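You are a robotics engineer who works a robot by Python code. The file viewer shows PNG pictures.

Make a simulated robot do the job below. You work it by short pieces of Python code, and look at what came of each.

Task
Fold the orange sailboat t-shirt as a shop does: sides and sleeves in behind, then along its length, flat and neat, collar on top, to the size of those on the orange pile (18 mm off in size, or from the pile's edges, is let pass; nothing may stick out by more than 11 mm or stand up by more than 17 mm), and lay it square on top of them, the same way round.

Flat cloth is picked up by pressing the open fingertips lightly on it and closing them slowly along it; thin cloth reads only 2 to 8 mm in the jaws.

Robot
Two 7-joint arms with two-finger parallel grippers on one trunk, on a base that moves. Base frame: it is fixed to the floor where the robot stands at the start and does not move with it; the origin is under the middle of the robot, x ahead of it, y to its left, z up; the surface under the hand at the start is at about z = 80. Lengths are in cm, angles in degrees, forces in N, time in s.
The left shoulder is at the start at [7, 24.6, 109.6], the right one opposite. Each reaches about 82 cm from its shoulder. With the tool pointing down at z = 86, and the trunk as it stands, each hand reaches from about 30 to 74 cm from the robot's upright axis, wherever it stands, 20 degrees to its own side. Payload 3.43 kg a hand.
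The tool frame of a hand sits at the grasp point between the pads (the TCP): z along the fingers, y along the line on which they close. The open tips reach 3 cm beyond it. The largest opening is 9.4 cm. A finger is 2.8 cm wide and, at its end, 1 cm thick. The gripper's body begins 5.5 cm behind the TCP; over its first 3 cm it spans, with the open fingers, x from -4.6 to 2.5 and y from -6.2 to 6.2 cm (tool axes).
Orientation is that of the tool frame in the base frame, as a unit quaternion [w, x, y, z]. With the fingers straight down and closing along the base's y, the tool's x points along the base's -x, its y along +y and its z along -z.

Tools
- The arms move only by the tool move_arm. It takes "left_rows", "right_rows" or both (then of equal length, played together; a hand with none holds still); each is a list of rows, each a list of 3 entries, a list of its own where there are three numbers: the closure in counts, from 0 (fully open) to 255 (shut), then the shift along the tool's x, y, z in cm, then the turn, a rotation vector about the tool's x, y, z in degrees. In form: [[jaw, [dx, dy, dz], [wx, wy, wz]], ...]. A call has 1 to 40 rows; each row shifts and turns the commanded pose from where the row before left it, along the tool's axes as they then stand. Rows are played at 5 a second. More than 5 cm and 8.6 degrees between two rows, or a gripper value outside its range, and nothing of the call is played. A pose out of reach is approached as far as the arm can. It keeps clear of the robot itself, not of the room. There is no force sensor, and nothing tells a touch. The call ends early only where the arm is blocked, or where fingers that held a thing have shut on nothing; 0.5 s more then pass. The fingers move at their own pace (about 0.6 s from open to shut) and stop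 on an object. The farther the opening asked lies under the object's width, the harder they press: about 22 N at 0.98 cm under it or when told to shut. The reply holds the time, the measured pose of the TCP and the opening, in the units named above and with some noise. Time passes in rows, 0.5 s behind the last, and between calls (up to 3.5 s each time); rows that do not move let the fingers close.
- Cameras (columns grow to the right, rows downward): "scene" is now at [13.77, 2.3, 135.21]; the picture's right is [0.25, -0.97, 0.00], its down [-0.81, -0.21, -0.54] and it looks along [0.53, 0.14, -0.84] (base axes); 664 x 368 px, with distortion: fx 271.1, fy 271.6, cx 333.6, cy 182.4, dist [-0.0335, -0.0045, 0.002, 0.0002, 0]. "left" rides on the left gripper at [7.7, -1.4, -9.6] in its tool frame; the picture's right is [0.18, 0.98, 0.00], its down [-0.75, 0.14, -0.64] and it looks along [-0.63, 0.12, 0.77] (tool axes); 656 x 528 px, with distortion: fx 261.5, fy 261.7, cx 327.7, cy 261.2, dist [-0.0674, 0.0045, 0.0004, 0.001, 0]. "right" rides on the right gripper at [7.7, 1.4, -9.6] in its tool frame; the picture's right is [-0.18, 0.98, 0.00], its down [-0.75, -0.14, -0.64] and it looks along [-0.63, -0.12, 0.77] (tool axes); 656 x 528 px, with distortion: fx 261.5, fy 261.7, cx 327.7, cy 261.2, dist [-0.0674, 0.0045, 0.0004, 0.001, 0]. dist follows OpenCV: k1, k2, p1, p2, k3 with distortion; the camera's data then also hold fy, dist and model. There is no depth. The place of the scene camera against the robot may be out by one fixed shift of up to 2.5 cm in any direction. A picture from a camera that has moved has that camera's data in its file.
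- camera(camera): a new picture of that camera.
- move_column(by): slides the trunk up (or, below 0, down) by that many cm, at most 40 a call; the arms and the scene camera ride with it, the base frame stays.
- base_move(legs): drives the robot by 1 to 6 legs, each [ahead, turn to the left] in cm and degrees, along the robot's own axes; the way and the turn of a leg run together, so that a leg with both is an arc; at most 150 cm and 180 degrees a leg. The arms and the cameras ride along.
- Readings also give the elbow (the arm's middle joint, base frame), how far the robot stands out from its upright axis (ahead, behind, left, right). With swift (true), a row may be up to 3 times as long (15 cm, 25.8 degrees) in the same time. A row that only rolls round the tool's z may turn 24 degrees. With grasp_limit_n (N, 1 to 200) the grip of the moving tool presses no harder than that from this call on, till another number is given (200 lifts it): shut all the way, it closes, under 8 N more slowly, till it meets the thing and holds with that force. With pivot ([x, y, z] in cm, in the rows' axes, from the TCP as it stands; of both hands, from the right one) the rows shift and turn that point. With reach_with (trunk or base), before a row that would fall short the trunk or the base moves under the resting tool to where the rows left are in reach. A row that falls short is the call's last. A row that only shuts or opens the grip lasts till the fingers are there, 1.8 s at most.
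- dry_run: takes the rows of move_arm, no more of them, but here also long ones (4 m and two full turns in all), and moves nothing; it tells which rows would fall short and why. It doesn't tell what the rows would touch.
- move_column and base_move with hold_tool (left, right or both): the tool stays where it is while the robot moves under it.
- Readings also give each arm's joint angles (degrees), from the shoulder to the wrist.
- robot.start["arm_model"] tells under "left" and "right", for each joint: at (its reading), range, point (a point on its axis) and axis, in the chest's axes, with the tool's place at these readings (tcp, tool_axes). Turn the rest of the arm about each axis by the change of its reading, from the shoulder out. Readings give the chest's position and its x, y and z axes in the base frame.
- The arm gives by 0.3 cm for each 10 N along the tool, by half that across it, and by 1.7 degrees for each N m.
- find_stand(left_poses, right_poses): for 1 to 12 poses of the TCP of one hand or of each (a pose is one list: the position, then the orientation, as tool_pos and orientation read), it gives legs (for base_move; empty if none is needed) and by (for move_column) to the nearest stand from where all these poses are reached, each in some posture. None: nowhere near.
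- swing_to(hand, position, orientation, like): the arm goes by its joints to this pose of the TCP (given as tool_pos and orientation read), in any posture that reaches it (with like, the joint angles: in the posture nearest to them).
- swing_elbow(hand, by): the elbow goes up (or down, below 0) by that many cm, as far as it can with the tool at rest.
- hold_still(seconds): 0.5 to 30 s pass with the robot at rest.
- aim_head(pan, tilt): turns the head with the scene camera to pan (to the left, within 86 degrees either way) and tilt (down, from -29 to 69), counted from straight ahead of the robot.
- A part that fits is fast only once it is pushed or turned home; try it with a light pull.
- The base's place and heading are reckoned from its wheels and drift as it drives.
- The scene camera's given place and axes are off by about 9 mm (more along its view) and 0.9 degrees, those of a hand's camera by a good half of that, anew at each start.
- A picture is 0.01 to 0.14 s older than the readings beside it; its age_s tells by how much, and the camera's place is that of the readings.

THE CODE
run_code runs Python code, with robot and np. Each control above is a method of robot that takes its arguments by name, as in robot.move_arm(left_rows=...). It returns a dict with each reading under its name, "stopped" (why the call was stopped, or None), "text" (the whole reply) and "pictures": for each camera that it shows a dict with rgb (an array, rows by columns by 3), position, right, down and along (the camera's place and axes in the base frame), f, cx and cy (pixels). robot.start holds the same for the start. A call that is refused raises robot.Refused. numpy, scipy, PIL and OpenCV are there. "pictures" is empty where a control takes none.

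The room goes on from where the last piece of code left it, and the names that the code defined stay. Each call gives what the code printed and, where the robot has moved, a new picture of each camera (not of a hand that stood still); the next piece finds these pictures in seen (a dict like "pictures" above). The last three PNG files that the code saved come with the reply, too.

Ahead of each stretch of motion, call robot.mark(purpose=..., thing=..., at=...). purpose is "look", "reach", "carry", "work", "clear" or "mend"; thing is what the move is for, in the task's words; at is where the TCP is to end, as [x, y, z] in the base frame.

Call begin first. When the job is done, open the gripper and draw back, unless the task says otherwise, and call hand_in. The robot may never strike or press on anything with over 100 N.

Request:
begin()

```text
The code runs in /workdir/runs/start0.
time: 0.0
left_tool_pos: [49.96, 30.83, 113.54]
left_orientation: [0.0, 0.0, 1.0, 0.0]
left_width: 9.41
left_joint angles: [151.0, 45.7, 43.3, 88.1, -12.9, -117.5, 66.7]
left_elbow: [19.4, 43.9, 127.6]
right_tool_pos: [35.3, -6.44, 113.46]
right_orientation: [0.001, 0.0, 1.0, 0.0]
right_width: 9.41
right_joint angles: [150.1, 30.4, 68.2, 110.5, -5.7, -105.1, 101.5]
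right_elbow: [21.1, -36.9, 132.0]
trunk travel left (down, up): [-67.6, 16.4]
robot x, y, heading: [-0.3, -0.0, 0.1]
stands out: [56.0, 27.0, 52.0, 44.0]
chest position: [0.02, -0.0, 109.63]
chest axes: [[1.0, 0.0, -0.0002], [0.0, 1.0, 0.0], [0.0002, 0.0, 1.0]]
head pan, tilt: [14.7, 57.1]
at 0 s; pictures: scene, right, left
```

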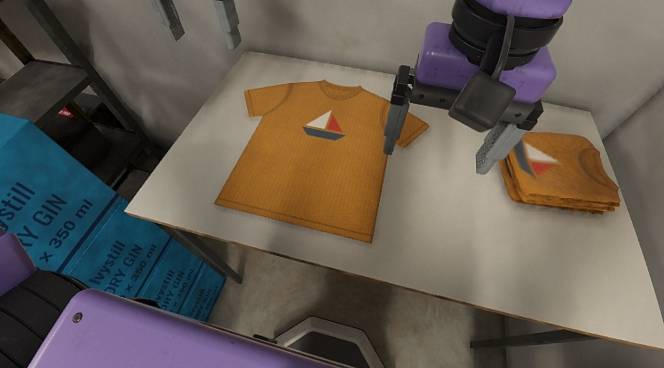

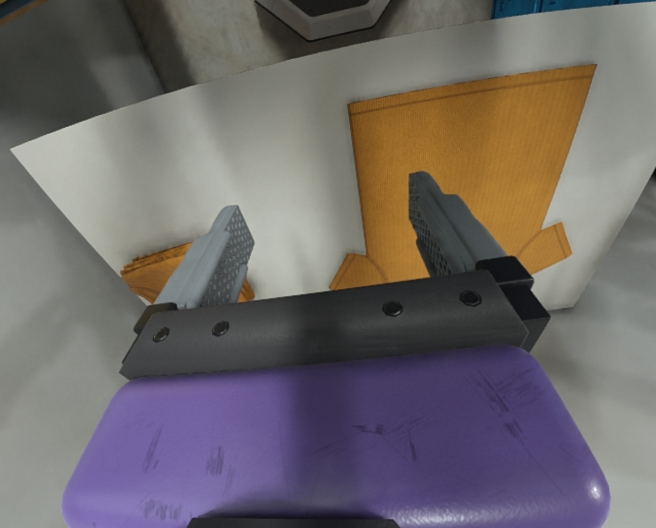

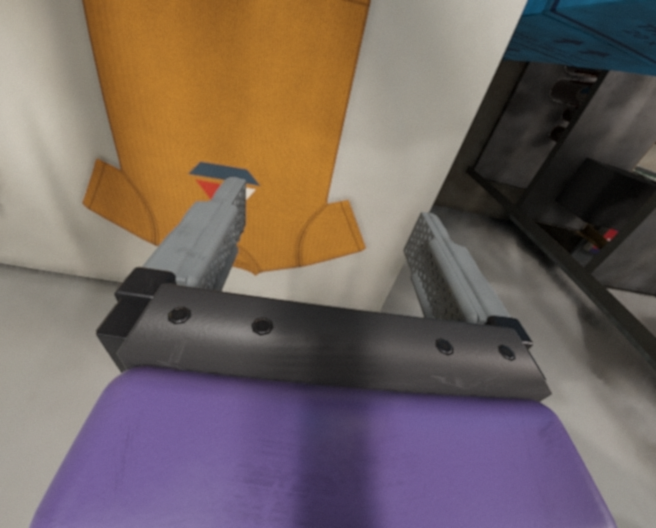

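```python
import numpy as np, cv2, json
from PIL import Image
s=robot.start
for k,v in s.items():
    if k not in('pictures',): print(k, v if k!='text' else '')
for k,p in s['pictures'].items():
    print(k,{a:(b if a!='rgb' else b.shape) for a,b in p.items()})
im=s['pictures']['scene']['rgb']
Image.fromarray(im).resize((1992,1104),Image.LANCZOS).save('a.png')
```

```text
stopped None
text 
time 0.0
left_tool_pos [49.96, 30.83, 113.54]
left_orientation [0.0, 0.0, 1.0, 0.0]
left_width 9.41
left_joint angles [151.0, 45.7, 43.3, 88.1, -12.9, -117.5, 66.7]
left_elbow [19.4, 43.9, 127.6]
right_tool_pos [35.3, -6.44, 113.46]
right_orientation [0.001, 0.0, 1.0, 0.0]
right_width 9.41
right_joint angles [150.1, 30.4, 68.2, 110.5, -5.7, -105.1, 101.5]
right_elbow [21.1, -36.9, 132.0]
trunk travel left (down, up) [-67.6, 16.4]
robot x, y, heading [-0.3, -0.0, 0.1]
stands out [56.0, 27.0, 52.0, 44.0]
chest position [0.02, -0.0, 109.63]
chest axes [[1.0, 0.0, -0.0002], [0.0, 1.0, 0.0], [0.0002, 0.0, 1.0]]
head pan, tilt [14.7, 57.1]
arm_model {'left': {'at': [150.97, 45.65, 43.32, 88.15, -12.89, -117.46, 66.75], 'range': [[-66.0, 170.0], [-23.0, 147.0], [-147.0, 147.0], [2.0, 144.0], [-164.0, 164.0], [-164.0, 164.0], [-172.0, 172.0]], 'point': [[6.98, 17.7, 0.01], [6.98, 24.63, 0.01], [9.92, 30.84, 5.32], [19.39, 43.91, 17.93], [29.78, 41.19, 20.76], [49.9, 30.82, 22.94], [49.9, 30.82, 17.44]], 'axis': [[0.0, -1.0, 0.0], [-0.8745, 0.0, 0.4851], [-0.3391, -0.7151, -0.6113], [0.3475, 0.5086, -0.7878], [-0.8847, 0.4562, -0.0958], [-0.7959, -0.3422, 0.4995], [-0.0005, -0.0007, 1.0]], 'slides': [False, False, False, False, False, False, False], 'tcp': [49.91, 30.83, 3.94], 'tool_axes': [[-1.0, 0.0, -0.0005], [0.0, 1.0, 0.0007], [0.0005, 0.0007, -1.0]]}, 'right': {'at': [150.11, 30.35, 68.24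, 110.5, -5.75, -105.14, 101.46], 'range': [[-66.0, 170.0], [-23.0, 147.0], [-147.0, 147.0], [2.0, 144.0], [-164.0, 164.0], [-164.0, 164.0], [-172.0, 172.0]], 'point': [[6.98, -17.71, 0.01], [6.98, -24.63, 0.01], [10.71, -29.02, 6.51], [21.07, -36.88, 22.33], [26.8, -27.53, 24.06], [35.2, -6.43, 22.84], [35.22, -6.43, 17.34]], 'axis': [[0.0, -1.0, 0.0], [0.8671, 0.0, -0.4982], [0.4299, -0.5053, 0.7482], [-0.712, 0.3198, 0.6251], [0.3695, 0.9277, -0.0538], [0.85, 0.1717, -0.498], [0.0027, -0.0005, -1.0]], 'slides': [False, False, False, False, False, False, False], 'tcp': [35.25, -6.44, 3.84], 'tool_axes': [[-1.0, 0.0, -0.0027], [0.0, 1.0, -0.0005], [0.0027, -0.0005, -1.0]]}}
scene {'position': array([ 13.77,   2.3 , 135.21]), 'right': array([ 0.2541, -0.9672,  0.    ]), 'down': array([-0.8122, -0.2134, -0.543 ]), 'along': array([ 0.5251,  0.138 , -0.8398]), 'f': 271.1, 'cx': 333.6, 'cy': 182.4, 'fy': 271.6, 'dist': array([-0.0335, -0.0045,  0.002 ,  0.0002,  0.    ]), 'model': 'radial', 'age_s': 0.044, 'rgb': (368, 664, 3)}
right {'position': array([ 27.67,  -5.02, 122.98]), 'right': array([1.824e-01, 9.832e-01, 2.000e-04]), 'down': array([ 0.752 , -0.1396,  0.6441]), 'along': array([ 0.6334, -0.1174, -0.7649]), 'f': 261.5, 'cx': 327.7, 'cy': 261.2, 'fy': 261.7, 'dist': array([-0.0674,  0.0045,  0.0004,  0.001 ,  0.    ]), 'model': 'radial', 'age_s': 0.051, 'rgb': (528, 656, 3)}
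left {'position': array([ 42.2 ,  29.38, 123.08]), 'right': array([-1.856e-01,  9.826e-01,  8.000e-04]), 'down': array([0.7532, 0.1417, 0.6424]), 'along': array([ 0.6311,  0.1199, -0.7664]), 'f': 261.5, 'cx': 327.7, 'cy': 261.2, 'fy': 261.7, 'dist': array([-0.0674,  0.0045,  0.0004,  0.001 ,  0.    ]), 'model': 'radial', 'age_s': 0.024, 'rgb': (528, 656, 3)}
at 0 s; pictures: a.png
```

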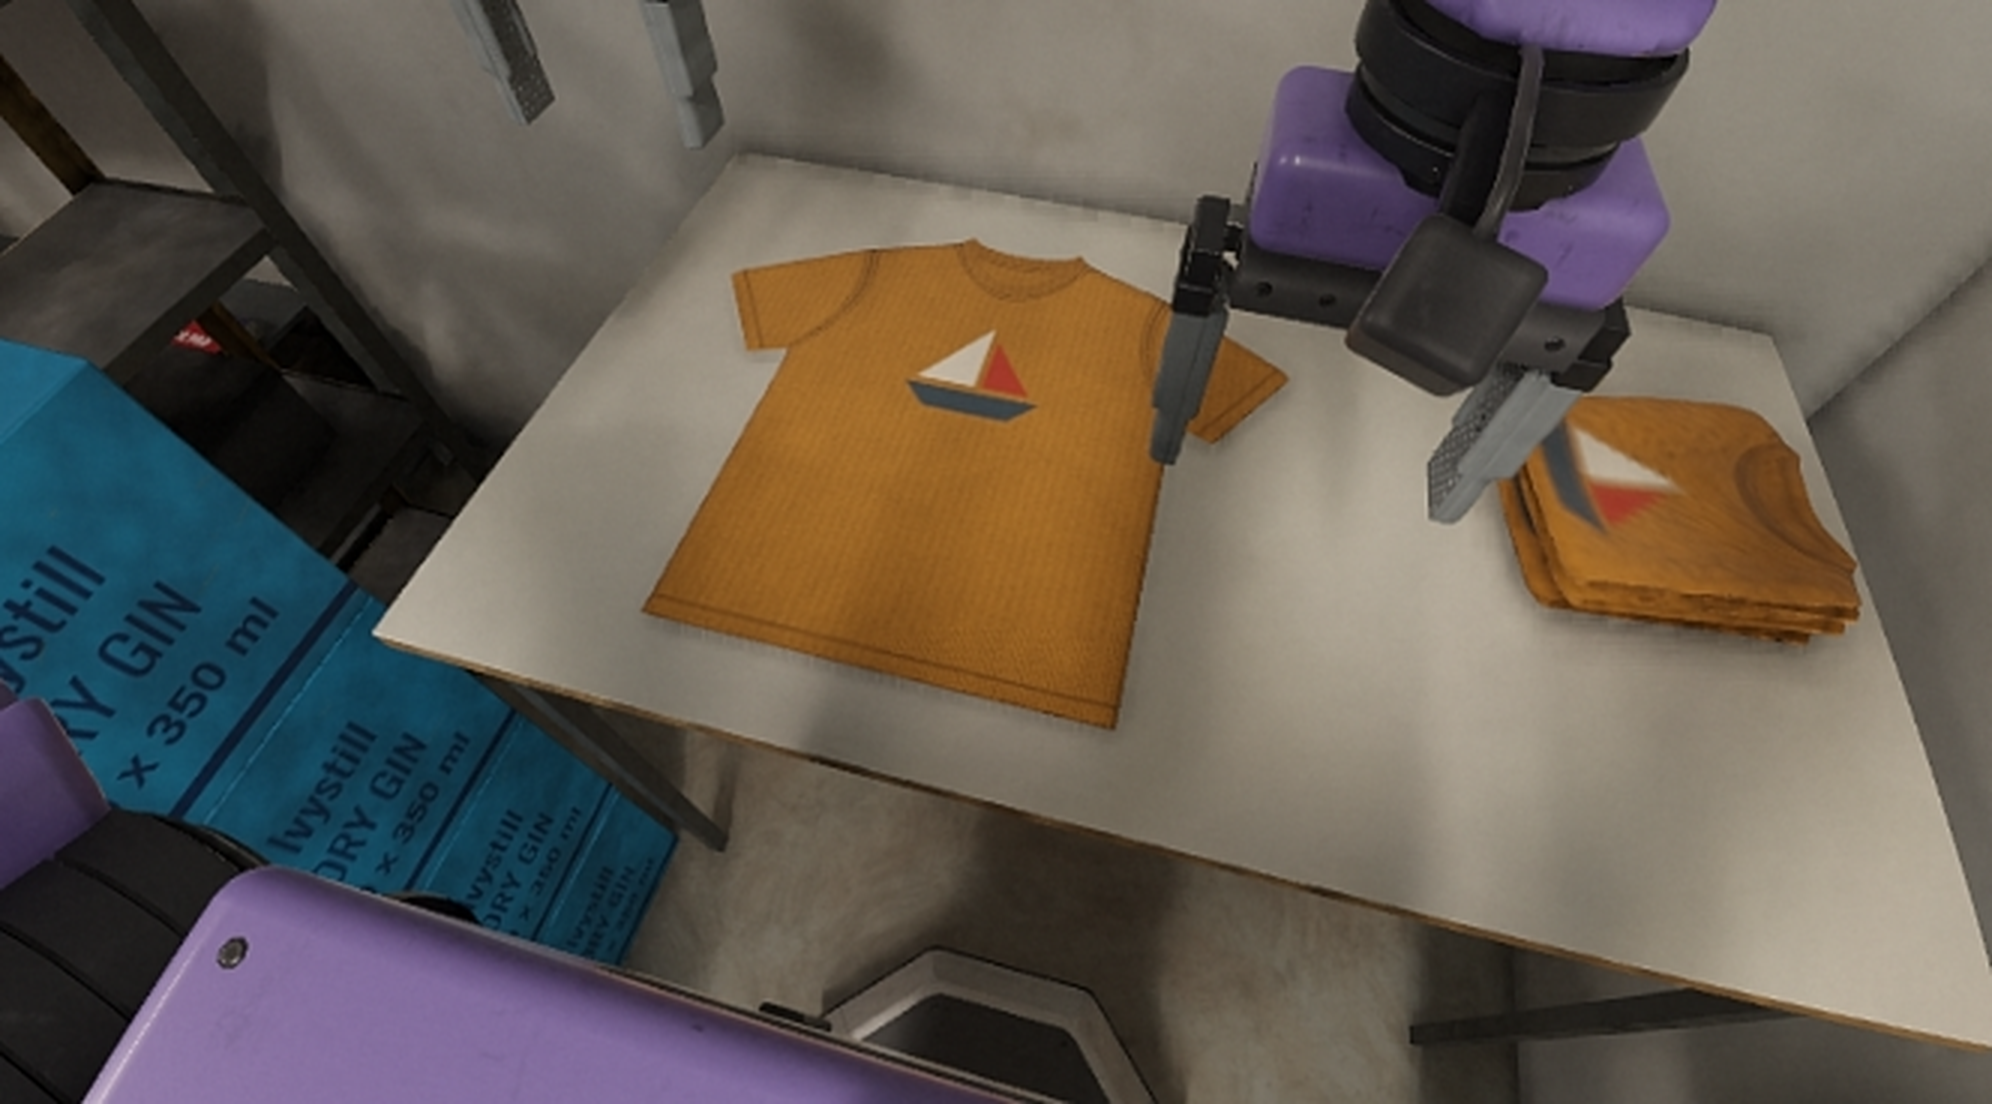

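```python
from scipy.spatial.transform import Rotation as Rot
def Kof(p): return np.array([[p['f'],0,p['cx']],[0,p.get('fy',p['f']),p['cy']],[0,0,1.]])
def Rof(p): return np.array([p['right'],p['down'],p['along']])
def proj(p,P):
    P=np.asarray(P,float); sh=P.shape[:-1]
    c=(P.reshape(-1,3)-p['position'])@Rof(p).T
    x=c[:,0]/c[:,2]; y=c[:,1]/c[:,2]; k1,k2,p1,p2,k3=p['dist']
    r2=x*x+y*y; d=1+k1*r2+k2*r2**2+k3*r2**3
    xd=x*d+2*p1*x*y+p2*(r2+2*x*x); yd=y*d+p1*(r2+2*y*y)+2*p2*x*y
    uv=np.stack([p['f']*xd+p['cx'],p['fy']*yd+p['cy']],-1)
    uv[(c[:,2]<=0)|(r2>4.5)]=-1e4
    return uv.reshape(*sh,2)
def ray(p,uv):
    uv=np.asarray(uv,float).reshape(-1,1,2)
    n=cv2.undistortPointsIter(uv,Kof(p),np.array(p['dist']),None,None,(cv2.TERM_CRITERIA_COUNT|cv2.TERM_CRITERIA_EPS,100,1e-9)).reshape(-1,2)
    d=np.c_[n,np.ones(len(n))]@Rof(p)
    return d/np.linalg.norm(d,axis=1,keepdims=True)
def back(p,uv,z):
    d=ray(p,uv); t=(z-p['position'][2])/d[:,2]
    return p['position']+d*t[:,None]
def ortho(p,z,xr=(20,95),yr=(-70,65),res=10,grid=5,fn=None):
    xs=np.arange(xr[1],xr[0],-1/res); ys=np.arange(yr[1],yr[0],-1/res)
    X,Y=np.meshgrid(xs,ys,indexing='ij')
    uv=proj(p,np.stack([X,Y,np.full_like(X,z)],-1)).astype(np.float32)
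    o=cv2.remap(p['rgb'],uv[...,0],uv[...,1],cv2.INTER_CUBIC)
    o=np.ascontiguousarray(o)
    if grid:
        g=o.copy()
        for x in range(int(np.ceil(xr[0]/grid)*grid),int(xr[1])+1,grid):
            r=int(round((xr[1]-x)*res)); cv2.line(g,(0,r),(o.shape[1],r),(0,255,255),1); cv2.putText(o,str(x),(2,r-2),0,0.45,(255,0,0),1); cv2.putText(g,str(x),(2,r-2),0,0.45,(255,0,0),1)
        for y in range(int(np.ceil(yr[0]/grid)*grid),int(yr[1])+1,grid):
            c=int(round((yr[1]-y)*res)); cv2.line(g,(c,0),(c,o.shape[0]),(0,255,255),1); cv2.putText(o,str(y),(c+2,12),0,0.45,(255,0,0),1); cv2.putText(g,str(y),(c+2,12),0,0.45,(255,0,0),1)
        o=cv2.addWeighted(o,0.75,g,0.25,0)
    if fn: Image.fromarray(o).save(fn)
    return o
P0=s['pictures']
ortho(P0['scene'],80,fn='a.png');ortho(P0['left'],80,fn='b.png');ortho(P0['right'],80,fn='c.png');
```

```text
at 0 s; pictures: a.png, b.png, c.png
```

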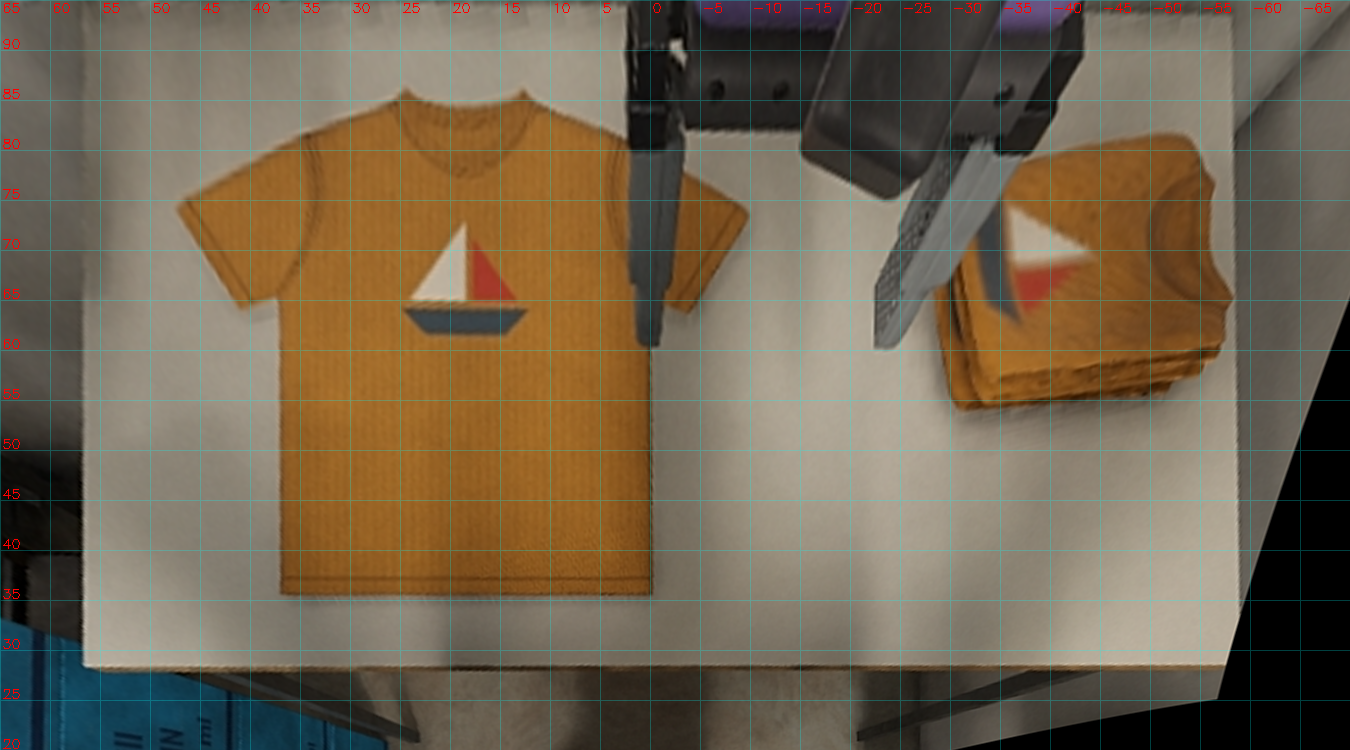

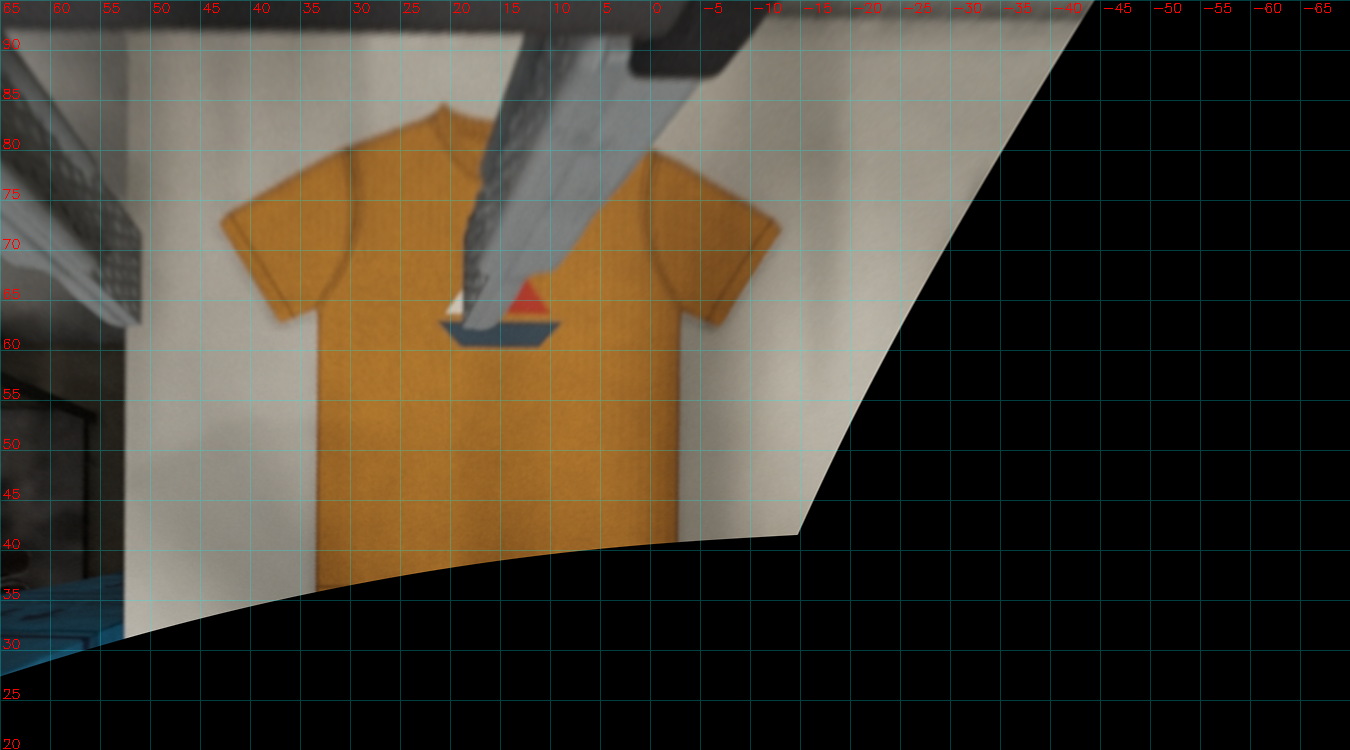

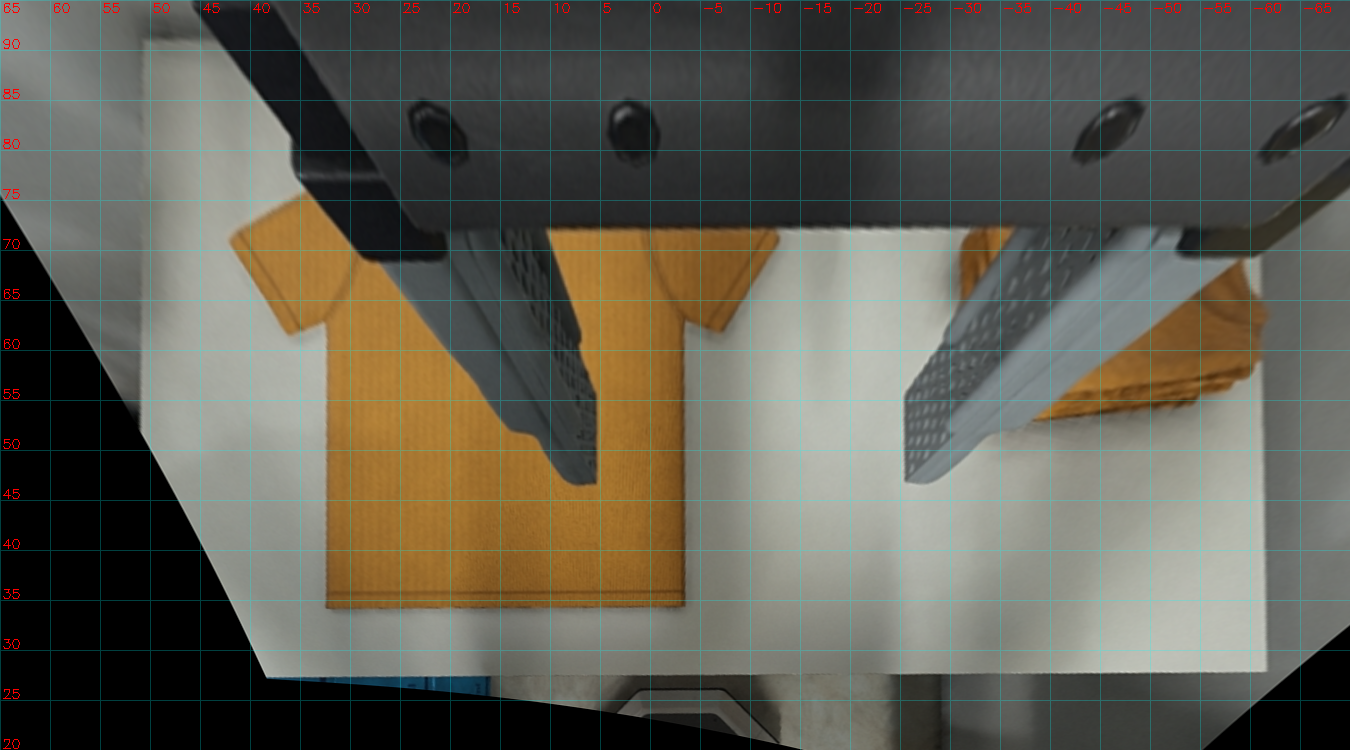

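```python
def snap(cam,n=6):
    ps=[robot.camera(camera=cam)['pictures'][cam] for _ in range(n)]
    p=dict(ps[-1]); p['rgb']=np.clip(np.mean([q['rgb'].astype(float) for q in ps],0)+.5,0,255).astype(np.uint8)
    for k in('position','right','down','along'): p[k]=np.mean([q[k] for q in ps],0)
    return p
A0={c:snap(c) for c in('scene','left','right')}
for c in A0: print(c,A0[c]['position'],A0[c]['along'])
def crop(p,x0,y0,x1,y1,k,fn,step=10,pts=None):
    im=p['rgb'] if isinstance(p,dict) else p
    o=cv2.resize(im[y0:y1,x0:x1],None,fx=k,fy=k,interpolation=cv2.INTER_CUBIC)
    if step:
        for x in range(int(np.ceil(x0/step)*step),x1,step):
            c=int((x-x0+.5)*k); cv2.line(o,(c,0),(c,8),(0,255,255),1)
            if x%(2*step)==0: cv2.putText(o,str(x),(c-10,20),0,0.4,(0,255,255),1)
        for y in range(int(np.ceil(y0/step)*step),y1,step):
            c=int((y-y0+.5)*k); cv2.line(o,(0,c),(8,c),(0,255,255),1)
            if y%(2*step)==0: cv2.putText(o,str(y),(10,c+4),0,0.4,(0,255,255),1)
    if pts is not None:
        for u,v in pts: cv2.circle(o,(int((u-x0+.5)*k),int((v-y0+.5)*k)),3,(0,255,0),1)
    Image.fromarray(o).save(fn)
crop(A0['scene'],110,0,450,260,5,'a.png')
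crop(A0['scene'],440,90,664,260,8,'b.png')
crop(A0['right'],0,0,656,330,3,'c.png',20)
```

```text
scene [ 13.77   2.3  135.21] [ 0.5251  0.138  -0.8398]
left [ 42.2   29.38 123.08] [ 0.6311  0.1199 -0.7664]
right [ 27.67  -5.02 122.98] [ 0.6334 -0.1174 -0.7649]
at 0 s; pictures: a.png, b.png, c.png
```

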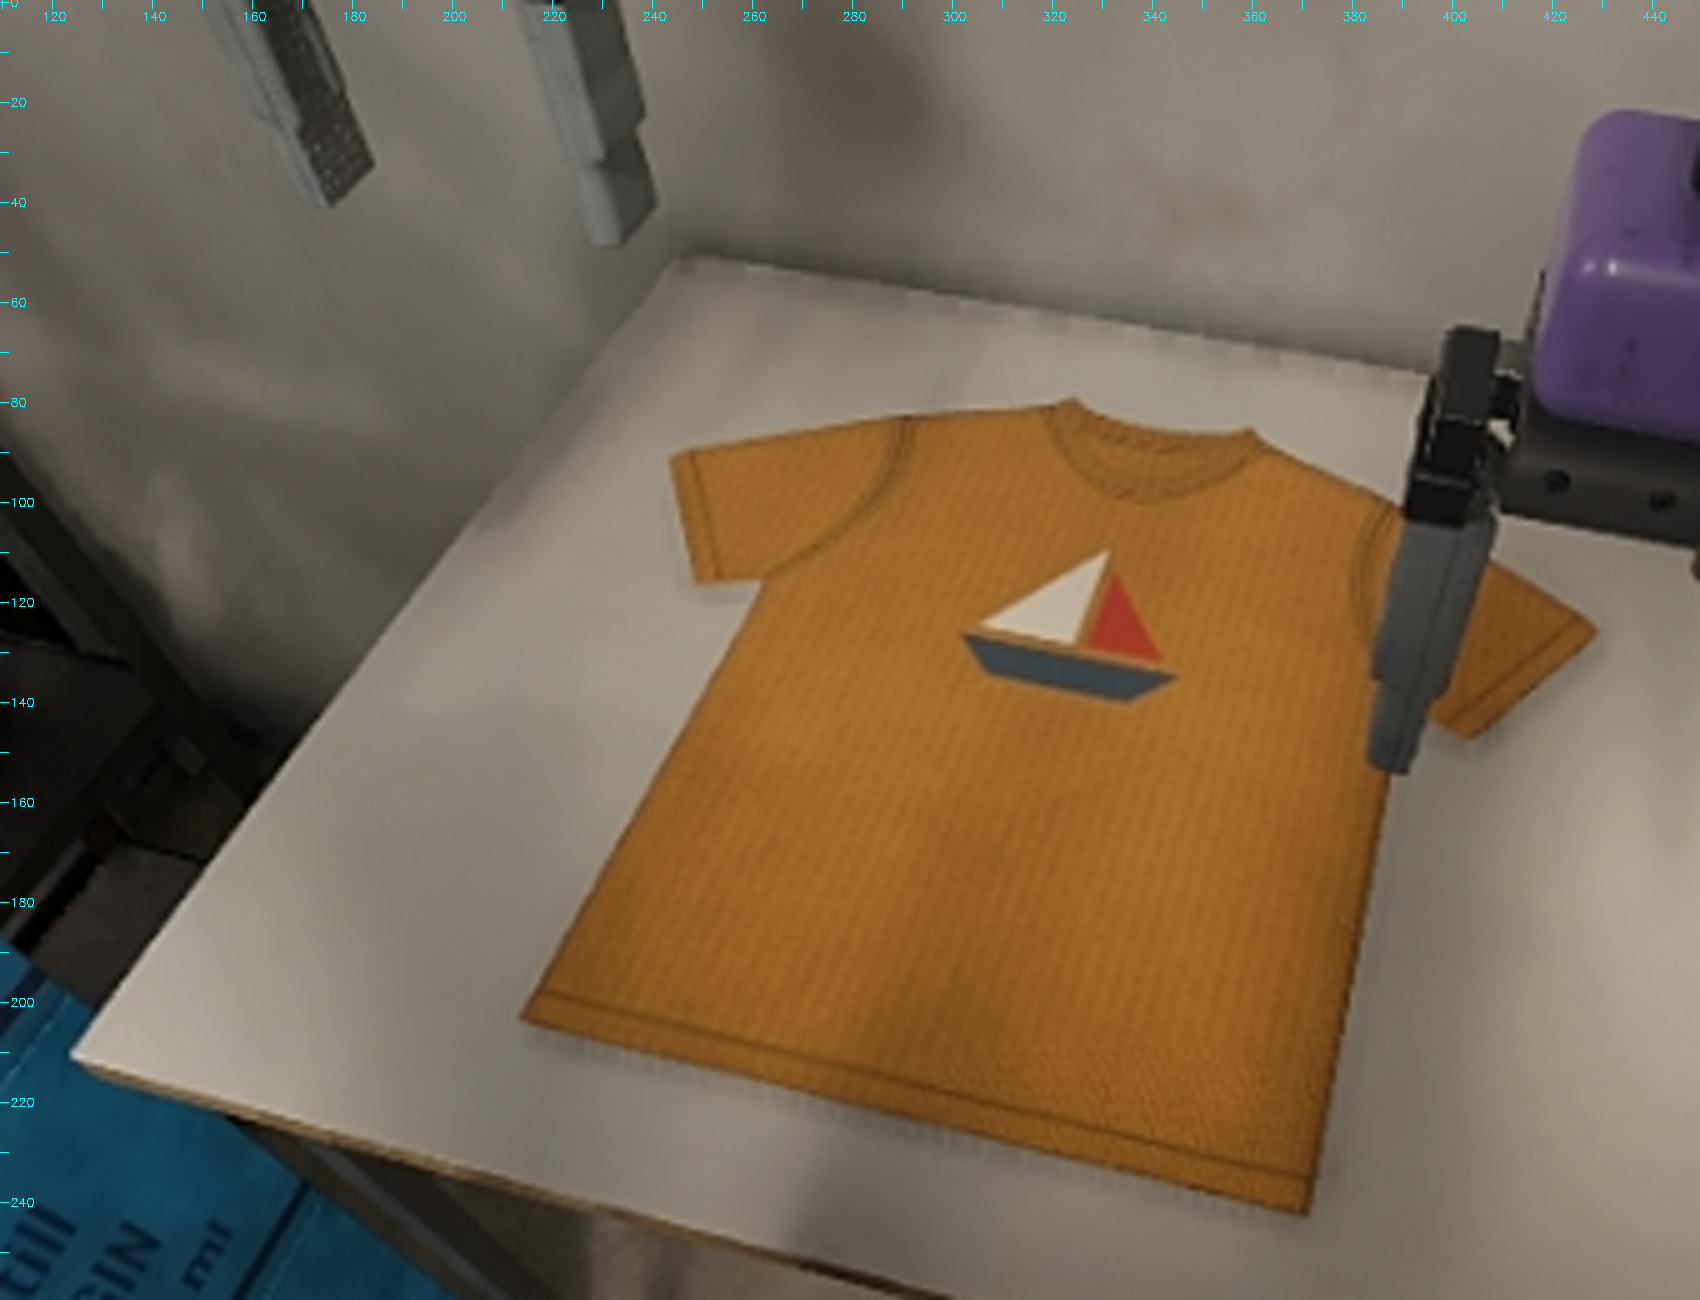

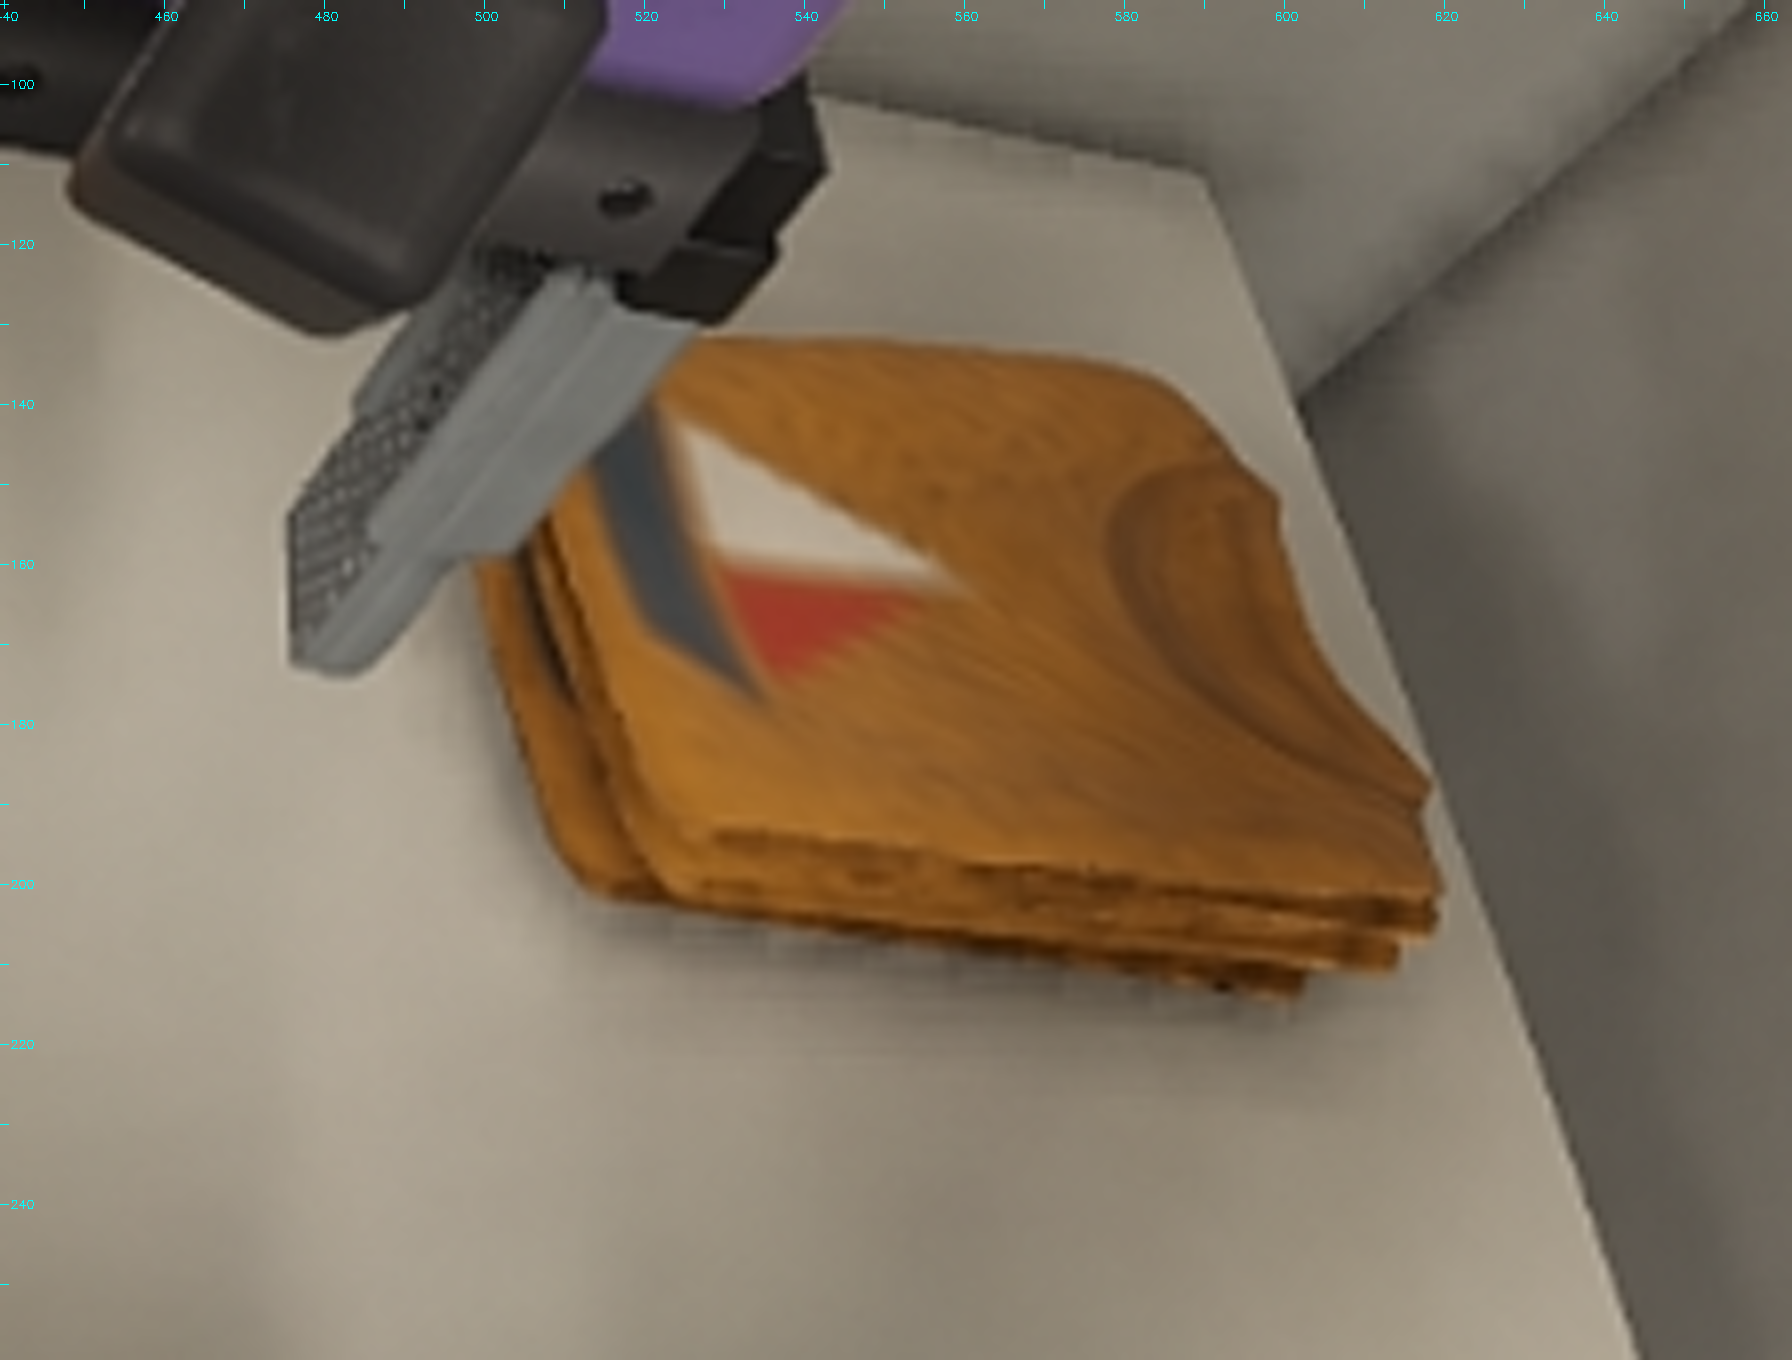

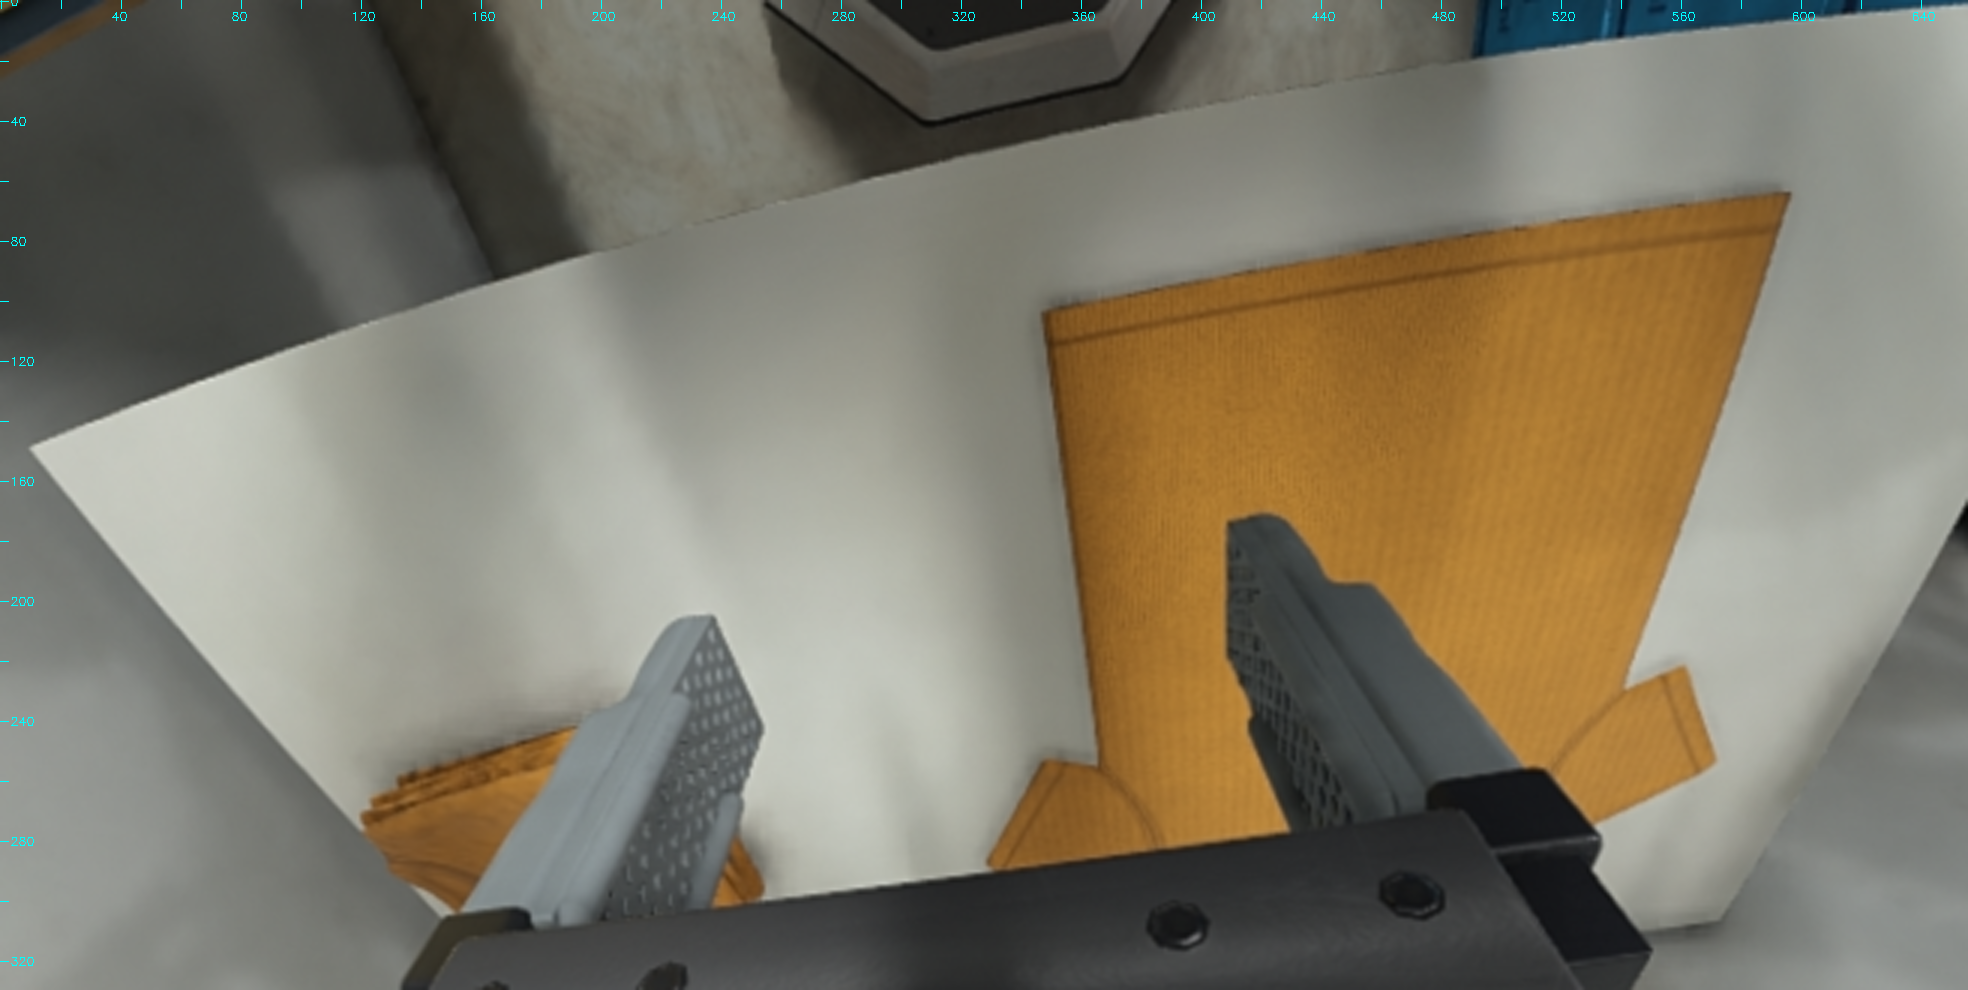

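```python
crop(A0['left'],60,0,560,340,4,'a.png',20)
print(robot.camera(camera='scene')['text'])
```

```text
taken
at 0 s; pictures: a.png
```

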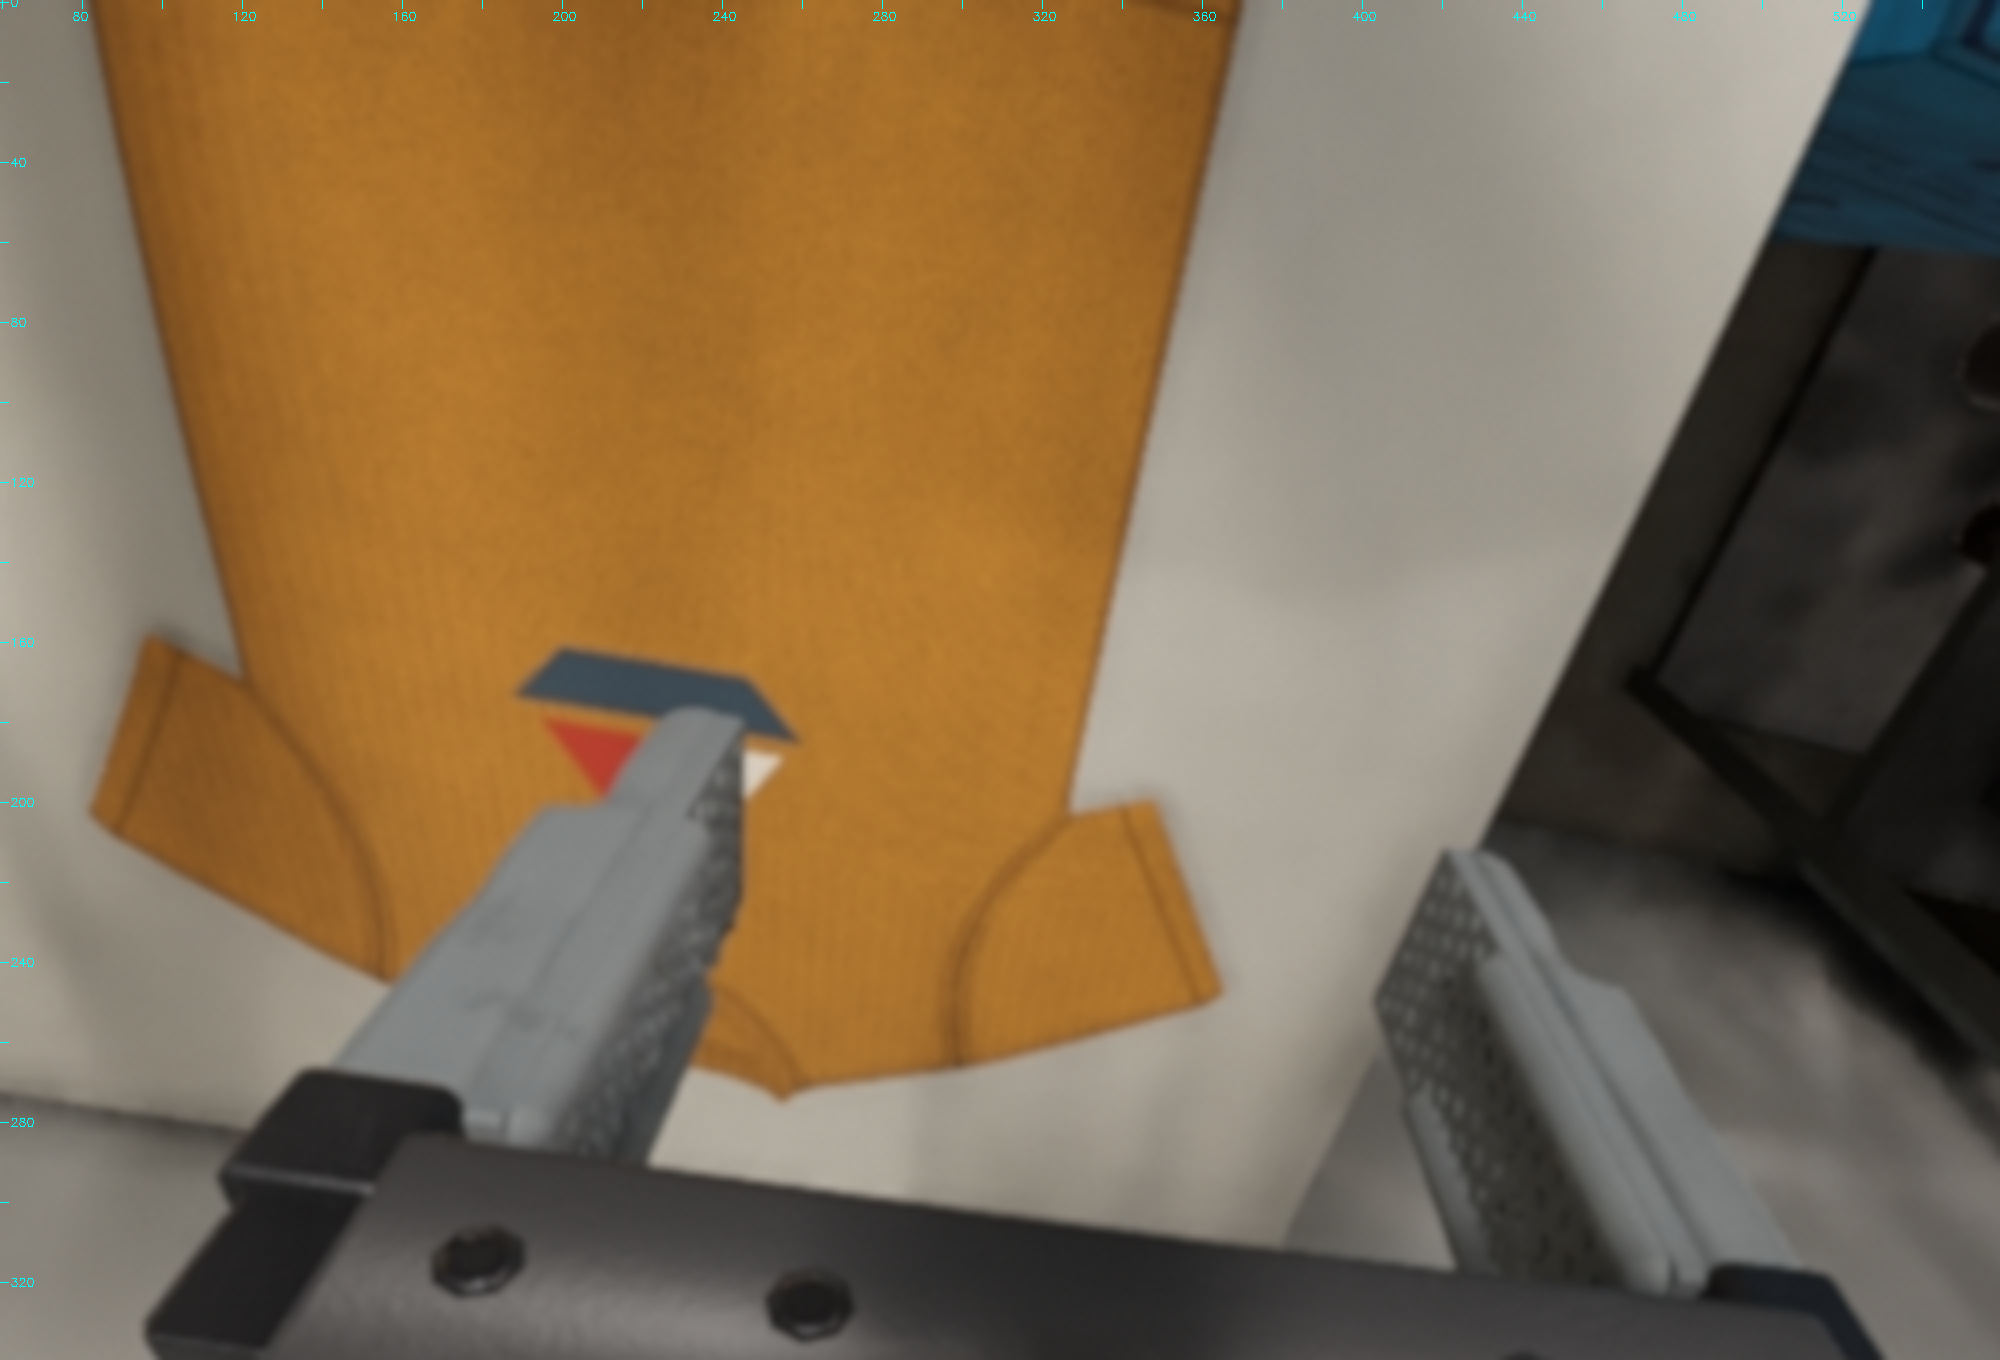

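```python
from scipy.optimize import least_squares
def cv_(d,x0,y0,k): return {n:(x0+X/k-.5,y0+Y/k-.5) for n,(X,Y) in d.items()}
ob={'scene':{**cv_(dict(hemL=(520,1018),hemR=(1308,1216),apL=(762,580),slL=(697,583),stL=(670,458),coL=(1075,398),coR=(1252,428),stR=(1597,632),slR=(1468,739),hTL=(960,633),hTR=(1180,677),hBL=(987,673),hBR=(1126,703),tFL=(70,1055),tBL=(682,255),
   fR_pn=(1409,773),fL_pn=(331,208),fL_pf=(375,163),fL_mn=(592,245)),110,0,5),**cv_(dict(fR_mn=(290,665),fR_mf=(287,515),tBR=(1205,177)),440,90,8)},
 'right':cv_(dict(hemR=(1043,312),hemL=(1790,192),apR=(1098,765),slR=(1046,760),stR=(986,864),apL=(1625,688),slL=(1686,666),stL=(1716,761),tFR=(30,447),tBL=(1720,920),fR_mn=(713,615),fR_mf=(764,728),fR_pn=(1227,521),fR_pf=(1227,655)),0,0,3),
 'left':cv_(dict(slR=(147,634),stR=(89,812),apR=(246,680),hBR=(562,648),hBL=(748,679),hTR=(513,695),hTL=(803,744),apL=(1069,815),slL=(1155,800),stL=(1223,993),coL=(783,1103),fL_mn=(745,718),fL_mf=(742,890),fL_pn=(1447,850),fL_pf=(1374,998)),60,0,4)}
def q2R(q): return Rot.from_quat([q[1],q[2],q[3],q[0]]).as_matrix()
def R2q(R):
    x,y,z,w=Rot.from_matrix(R).as_quat(); return [w,x,y,z]
def corr(p,e):
    # e: shift (camera axes) and rotvec (camera axes, deg)
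    R=Rof(p); q=dict(p); q['position']=p['position']+e[:3]@R
    R2=Rot.from_rotvec(np.radians(e[3:6])).as_matrix().T@R
    q['right'],q['down'],q['along']=R2; return q
names=sorted({n for c in ob for n in ob[c] if n[0]!='f'})
init={n:[back(A0[c],ob[c][n],80)[0,:2] for c in ob if n in ob[c]][-1] for n in names}
def fing(n,w,tz):
    h='left' if n[1]=='L' else 'right'
    return np.array(s[h+'_tool_pos'])+q2R(s[h+'_orientation'])@np.array([w*(1 if n[4]=='n' else -1),4.705*(1 if n[3]=='p' else -1),tz])
def res(x,show=False):
    r=[]; E={c:x[6*i:6*i+6] for i,c in enumerate(('scene','left','right'))}
    zt,dz,w,tz=x[18:22]; Pn={n:x[22+2*i:24+2*i] for i,n in enumerate(names)}
    for c in ob:
        p=corr(A0[c],E[c])
        for n,uv in ob[c].items():
            P=fing(n,w,tz) if n[0]=='f' else np.r_[Pn[n],zt+(0 if n[0]=='t' else dz)]
            d=proj(p,P)-uv; r+=list(d/(0.5 if n[0]!='f' else 0.8))
            if show: print(c,n,d.round(2))
    r+=list(E['scene']/[1.5,1.5,1.5,.6,.6,.6])+list(E['left']/[.3,.3,.4,.35,.35,.35])+list(E['right']/[.3,.3,.4,.35,.35,.35])
    r+=[(zt-80)/1.5,(dz-.3)/.2,(tz-3)/.05]
    return np.array(r)
x0=np.r_[np.zeros(18),80,.3,1.2,3,np.concatenate([init[n] for n in names])]
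f=least_squares(res,x0); x=f.x; res(x,True)
sd=np.sqrt(np.diag(np.linalg.inv(f.jac.T@f.jac)))
print(x[:18].reshape(3,6).round(2),x[18:22].round(2),sd[18:22].round(2))
for i,n in enumerate(names): print(n,x[22+2*i:24+2*i].round(2),sd[22+2*i:24+2*i].round(2))
CAL={c:x[6*i:6*i+6].copy() for i,c in enumerate(('scene','left','right'))}
```

```text
scene hemL [0.41 0.09]
scene hemR [-0.02 -0.26]
scene apL [ 0.48 -0.01]
scene slL [-0.36  0.29]
scene stL [0.11 0.15]
scene coL [-0.36 -0.18]
scene coR [0. 0.]
scene stR [0.09 0.55]
scene slR [0.47 0.15]
scene hTL [0.05 0.03]
scene hTR [0.03 0.09]
scene hBL [0.22 0.18]
scene hBR [ 0.2  -0.16]
scene tFL [-0.  0.]
scene tBL [-0.33 -0.31]
scene fR_pn [0.38 0.36]
scene fL_pn [-0.28 -0.65]
scene fL_pf [-0.24  0.08]
scene fL_mn [-0.43 -0.43]
scene fR_mn [-0.27 -0.51]
scene fR_mf [-0.7   0.23]
scene tBR [-0.  0.]
right hemR [-0.09 -0.14]
right hemL [0.27 0.01]
right apR [1.03 0.7 ]
right slR [-0.03 -0.09]
right stR [ 0.11 -0.05]
right apL [0.14 0.37]
right slL [-0.54 -0.29]
right stL [-0.11  0.22]
right tFR [-0.  0.]
right tBL [-0.32 -0.24]
right fR_mn [-0.24  0.23]
right fR_mf [-0.2  -0.01]
right fR_pn [0.07 0.35]
right fR_pf [-0.   -0.75]
left slR [ 0.35 -0.01]
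left stR [-0.    0.31]
left apR [-0.71 -0.34]
left hBR [ 0.12 -0.12]
left hBL [0.14 0.04]
left hTR [0.03 0.04]
left hTL [0.03 0.01]
left apL [ 0.27 -0.33]
left slL [0.19 0.35]
left stL [ 0.24 -0.12]
left coL [-0.26 -0.01]
left fL_mn [-0.2   0.08]
left fL_mf [0.4  1.23]
left fL_pn [-0.57 -0.87]
left fL_pf [-0.05 -0.06]
[[ 1.82  1.12  0.03  0.02  1.07 -0.19]
 [-0.28  0.48  0.29  0.19  0.22 -0.4 ]
 [ 0.2   0.58 -0.14 -0.54 -0.09  0.39]] [79.79  0.24  1.32  3.02] [0.34 0.19 0.02 0.05]
apL [64.55 33.34] [0.25 0.16]
apR [64.62 -3.25] [0.27 0.13]
coL [85.26 20.78] [0.43 0.15]
coR [85.32  9.1 ] [0.46 0.2 ]
hBL [60.95 18.85] [0.23 0.1 ]
hBR [60.95 11.09] [0.24 0.1 ]
hTL [63.46 21.25] [0.25 0.11]
hTR [63.43  8.74] [0.25 0.11]
hemL [35.31 33.07] [0.14 0.21]
hemR [35.27 -3.24] [0.12 0.08]
slL [63.21 37.  ] [0.25 0.18]
slR [63.19 -7.04] [0.26 0.13]
stL [72.96 43.05] [0.32 0.23]
stR [ 72.85 -13.19] [0.33 0.17]
tBL [94.11 52.22] [0.54 0.37]
tBR [ 94.35 -62.85] [0.7  0.65]
tFL [28.34 52.43] [0.18 0.4 ]
tFR [ 28.31 -62.13] [0.19 0.59]
at 0 s; pictures: none, as the robot has not moved
```

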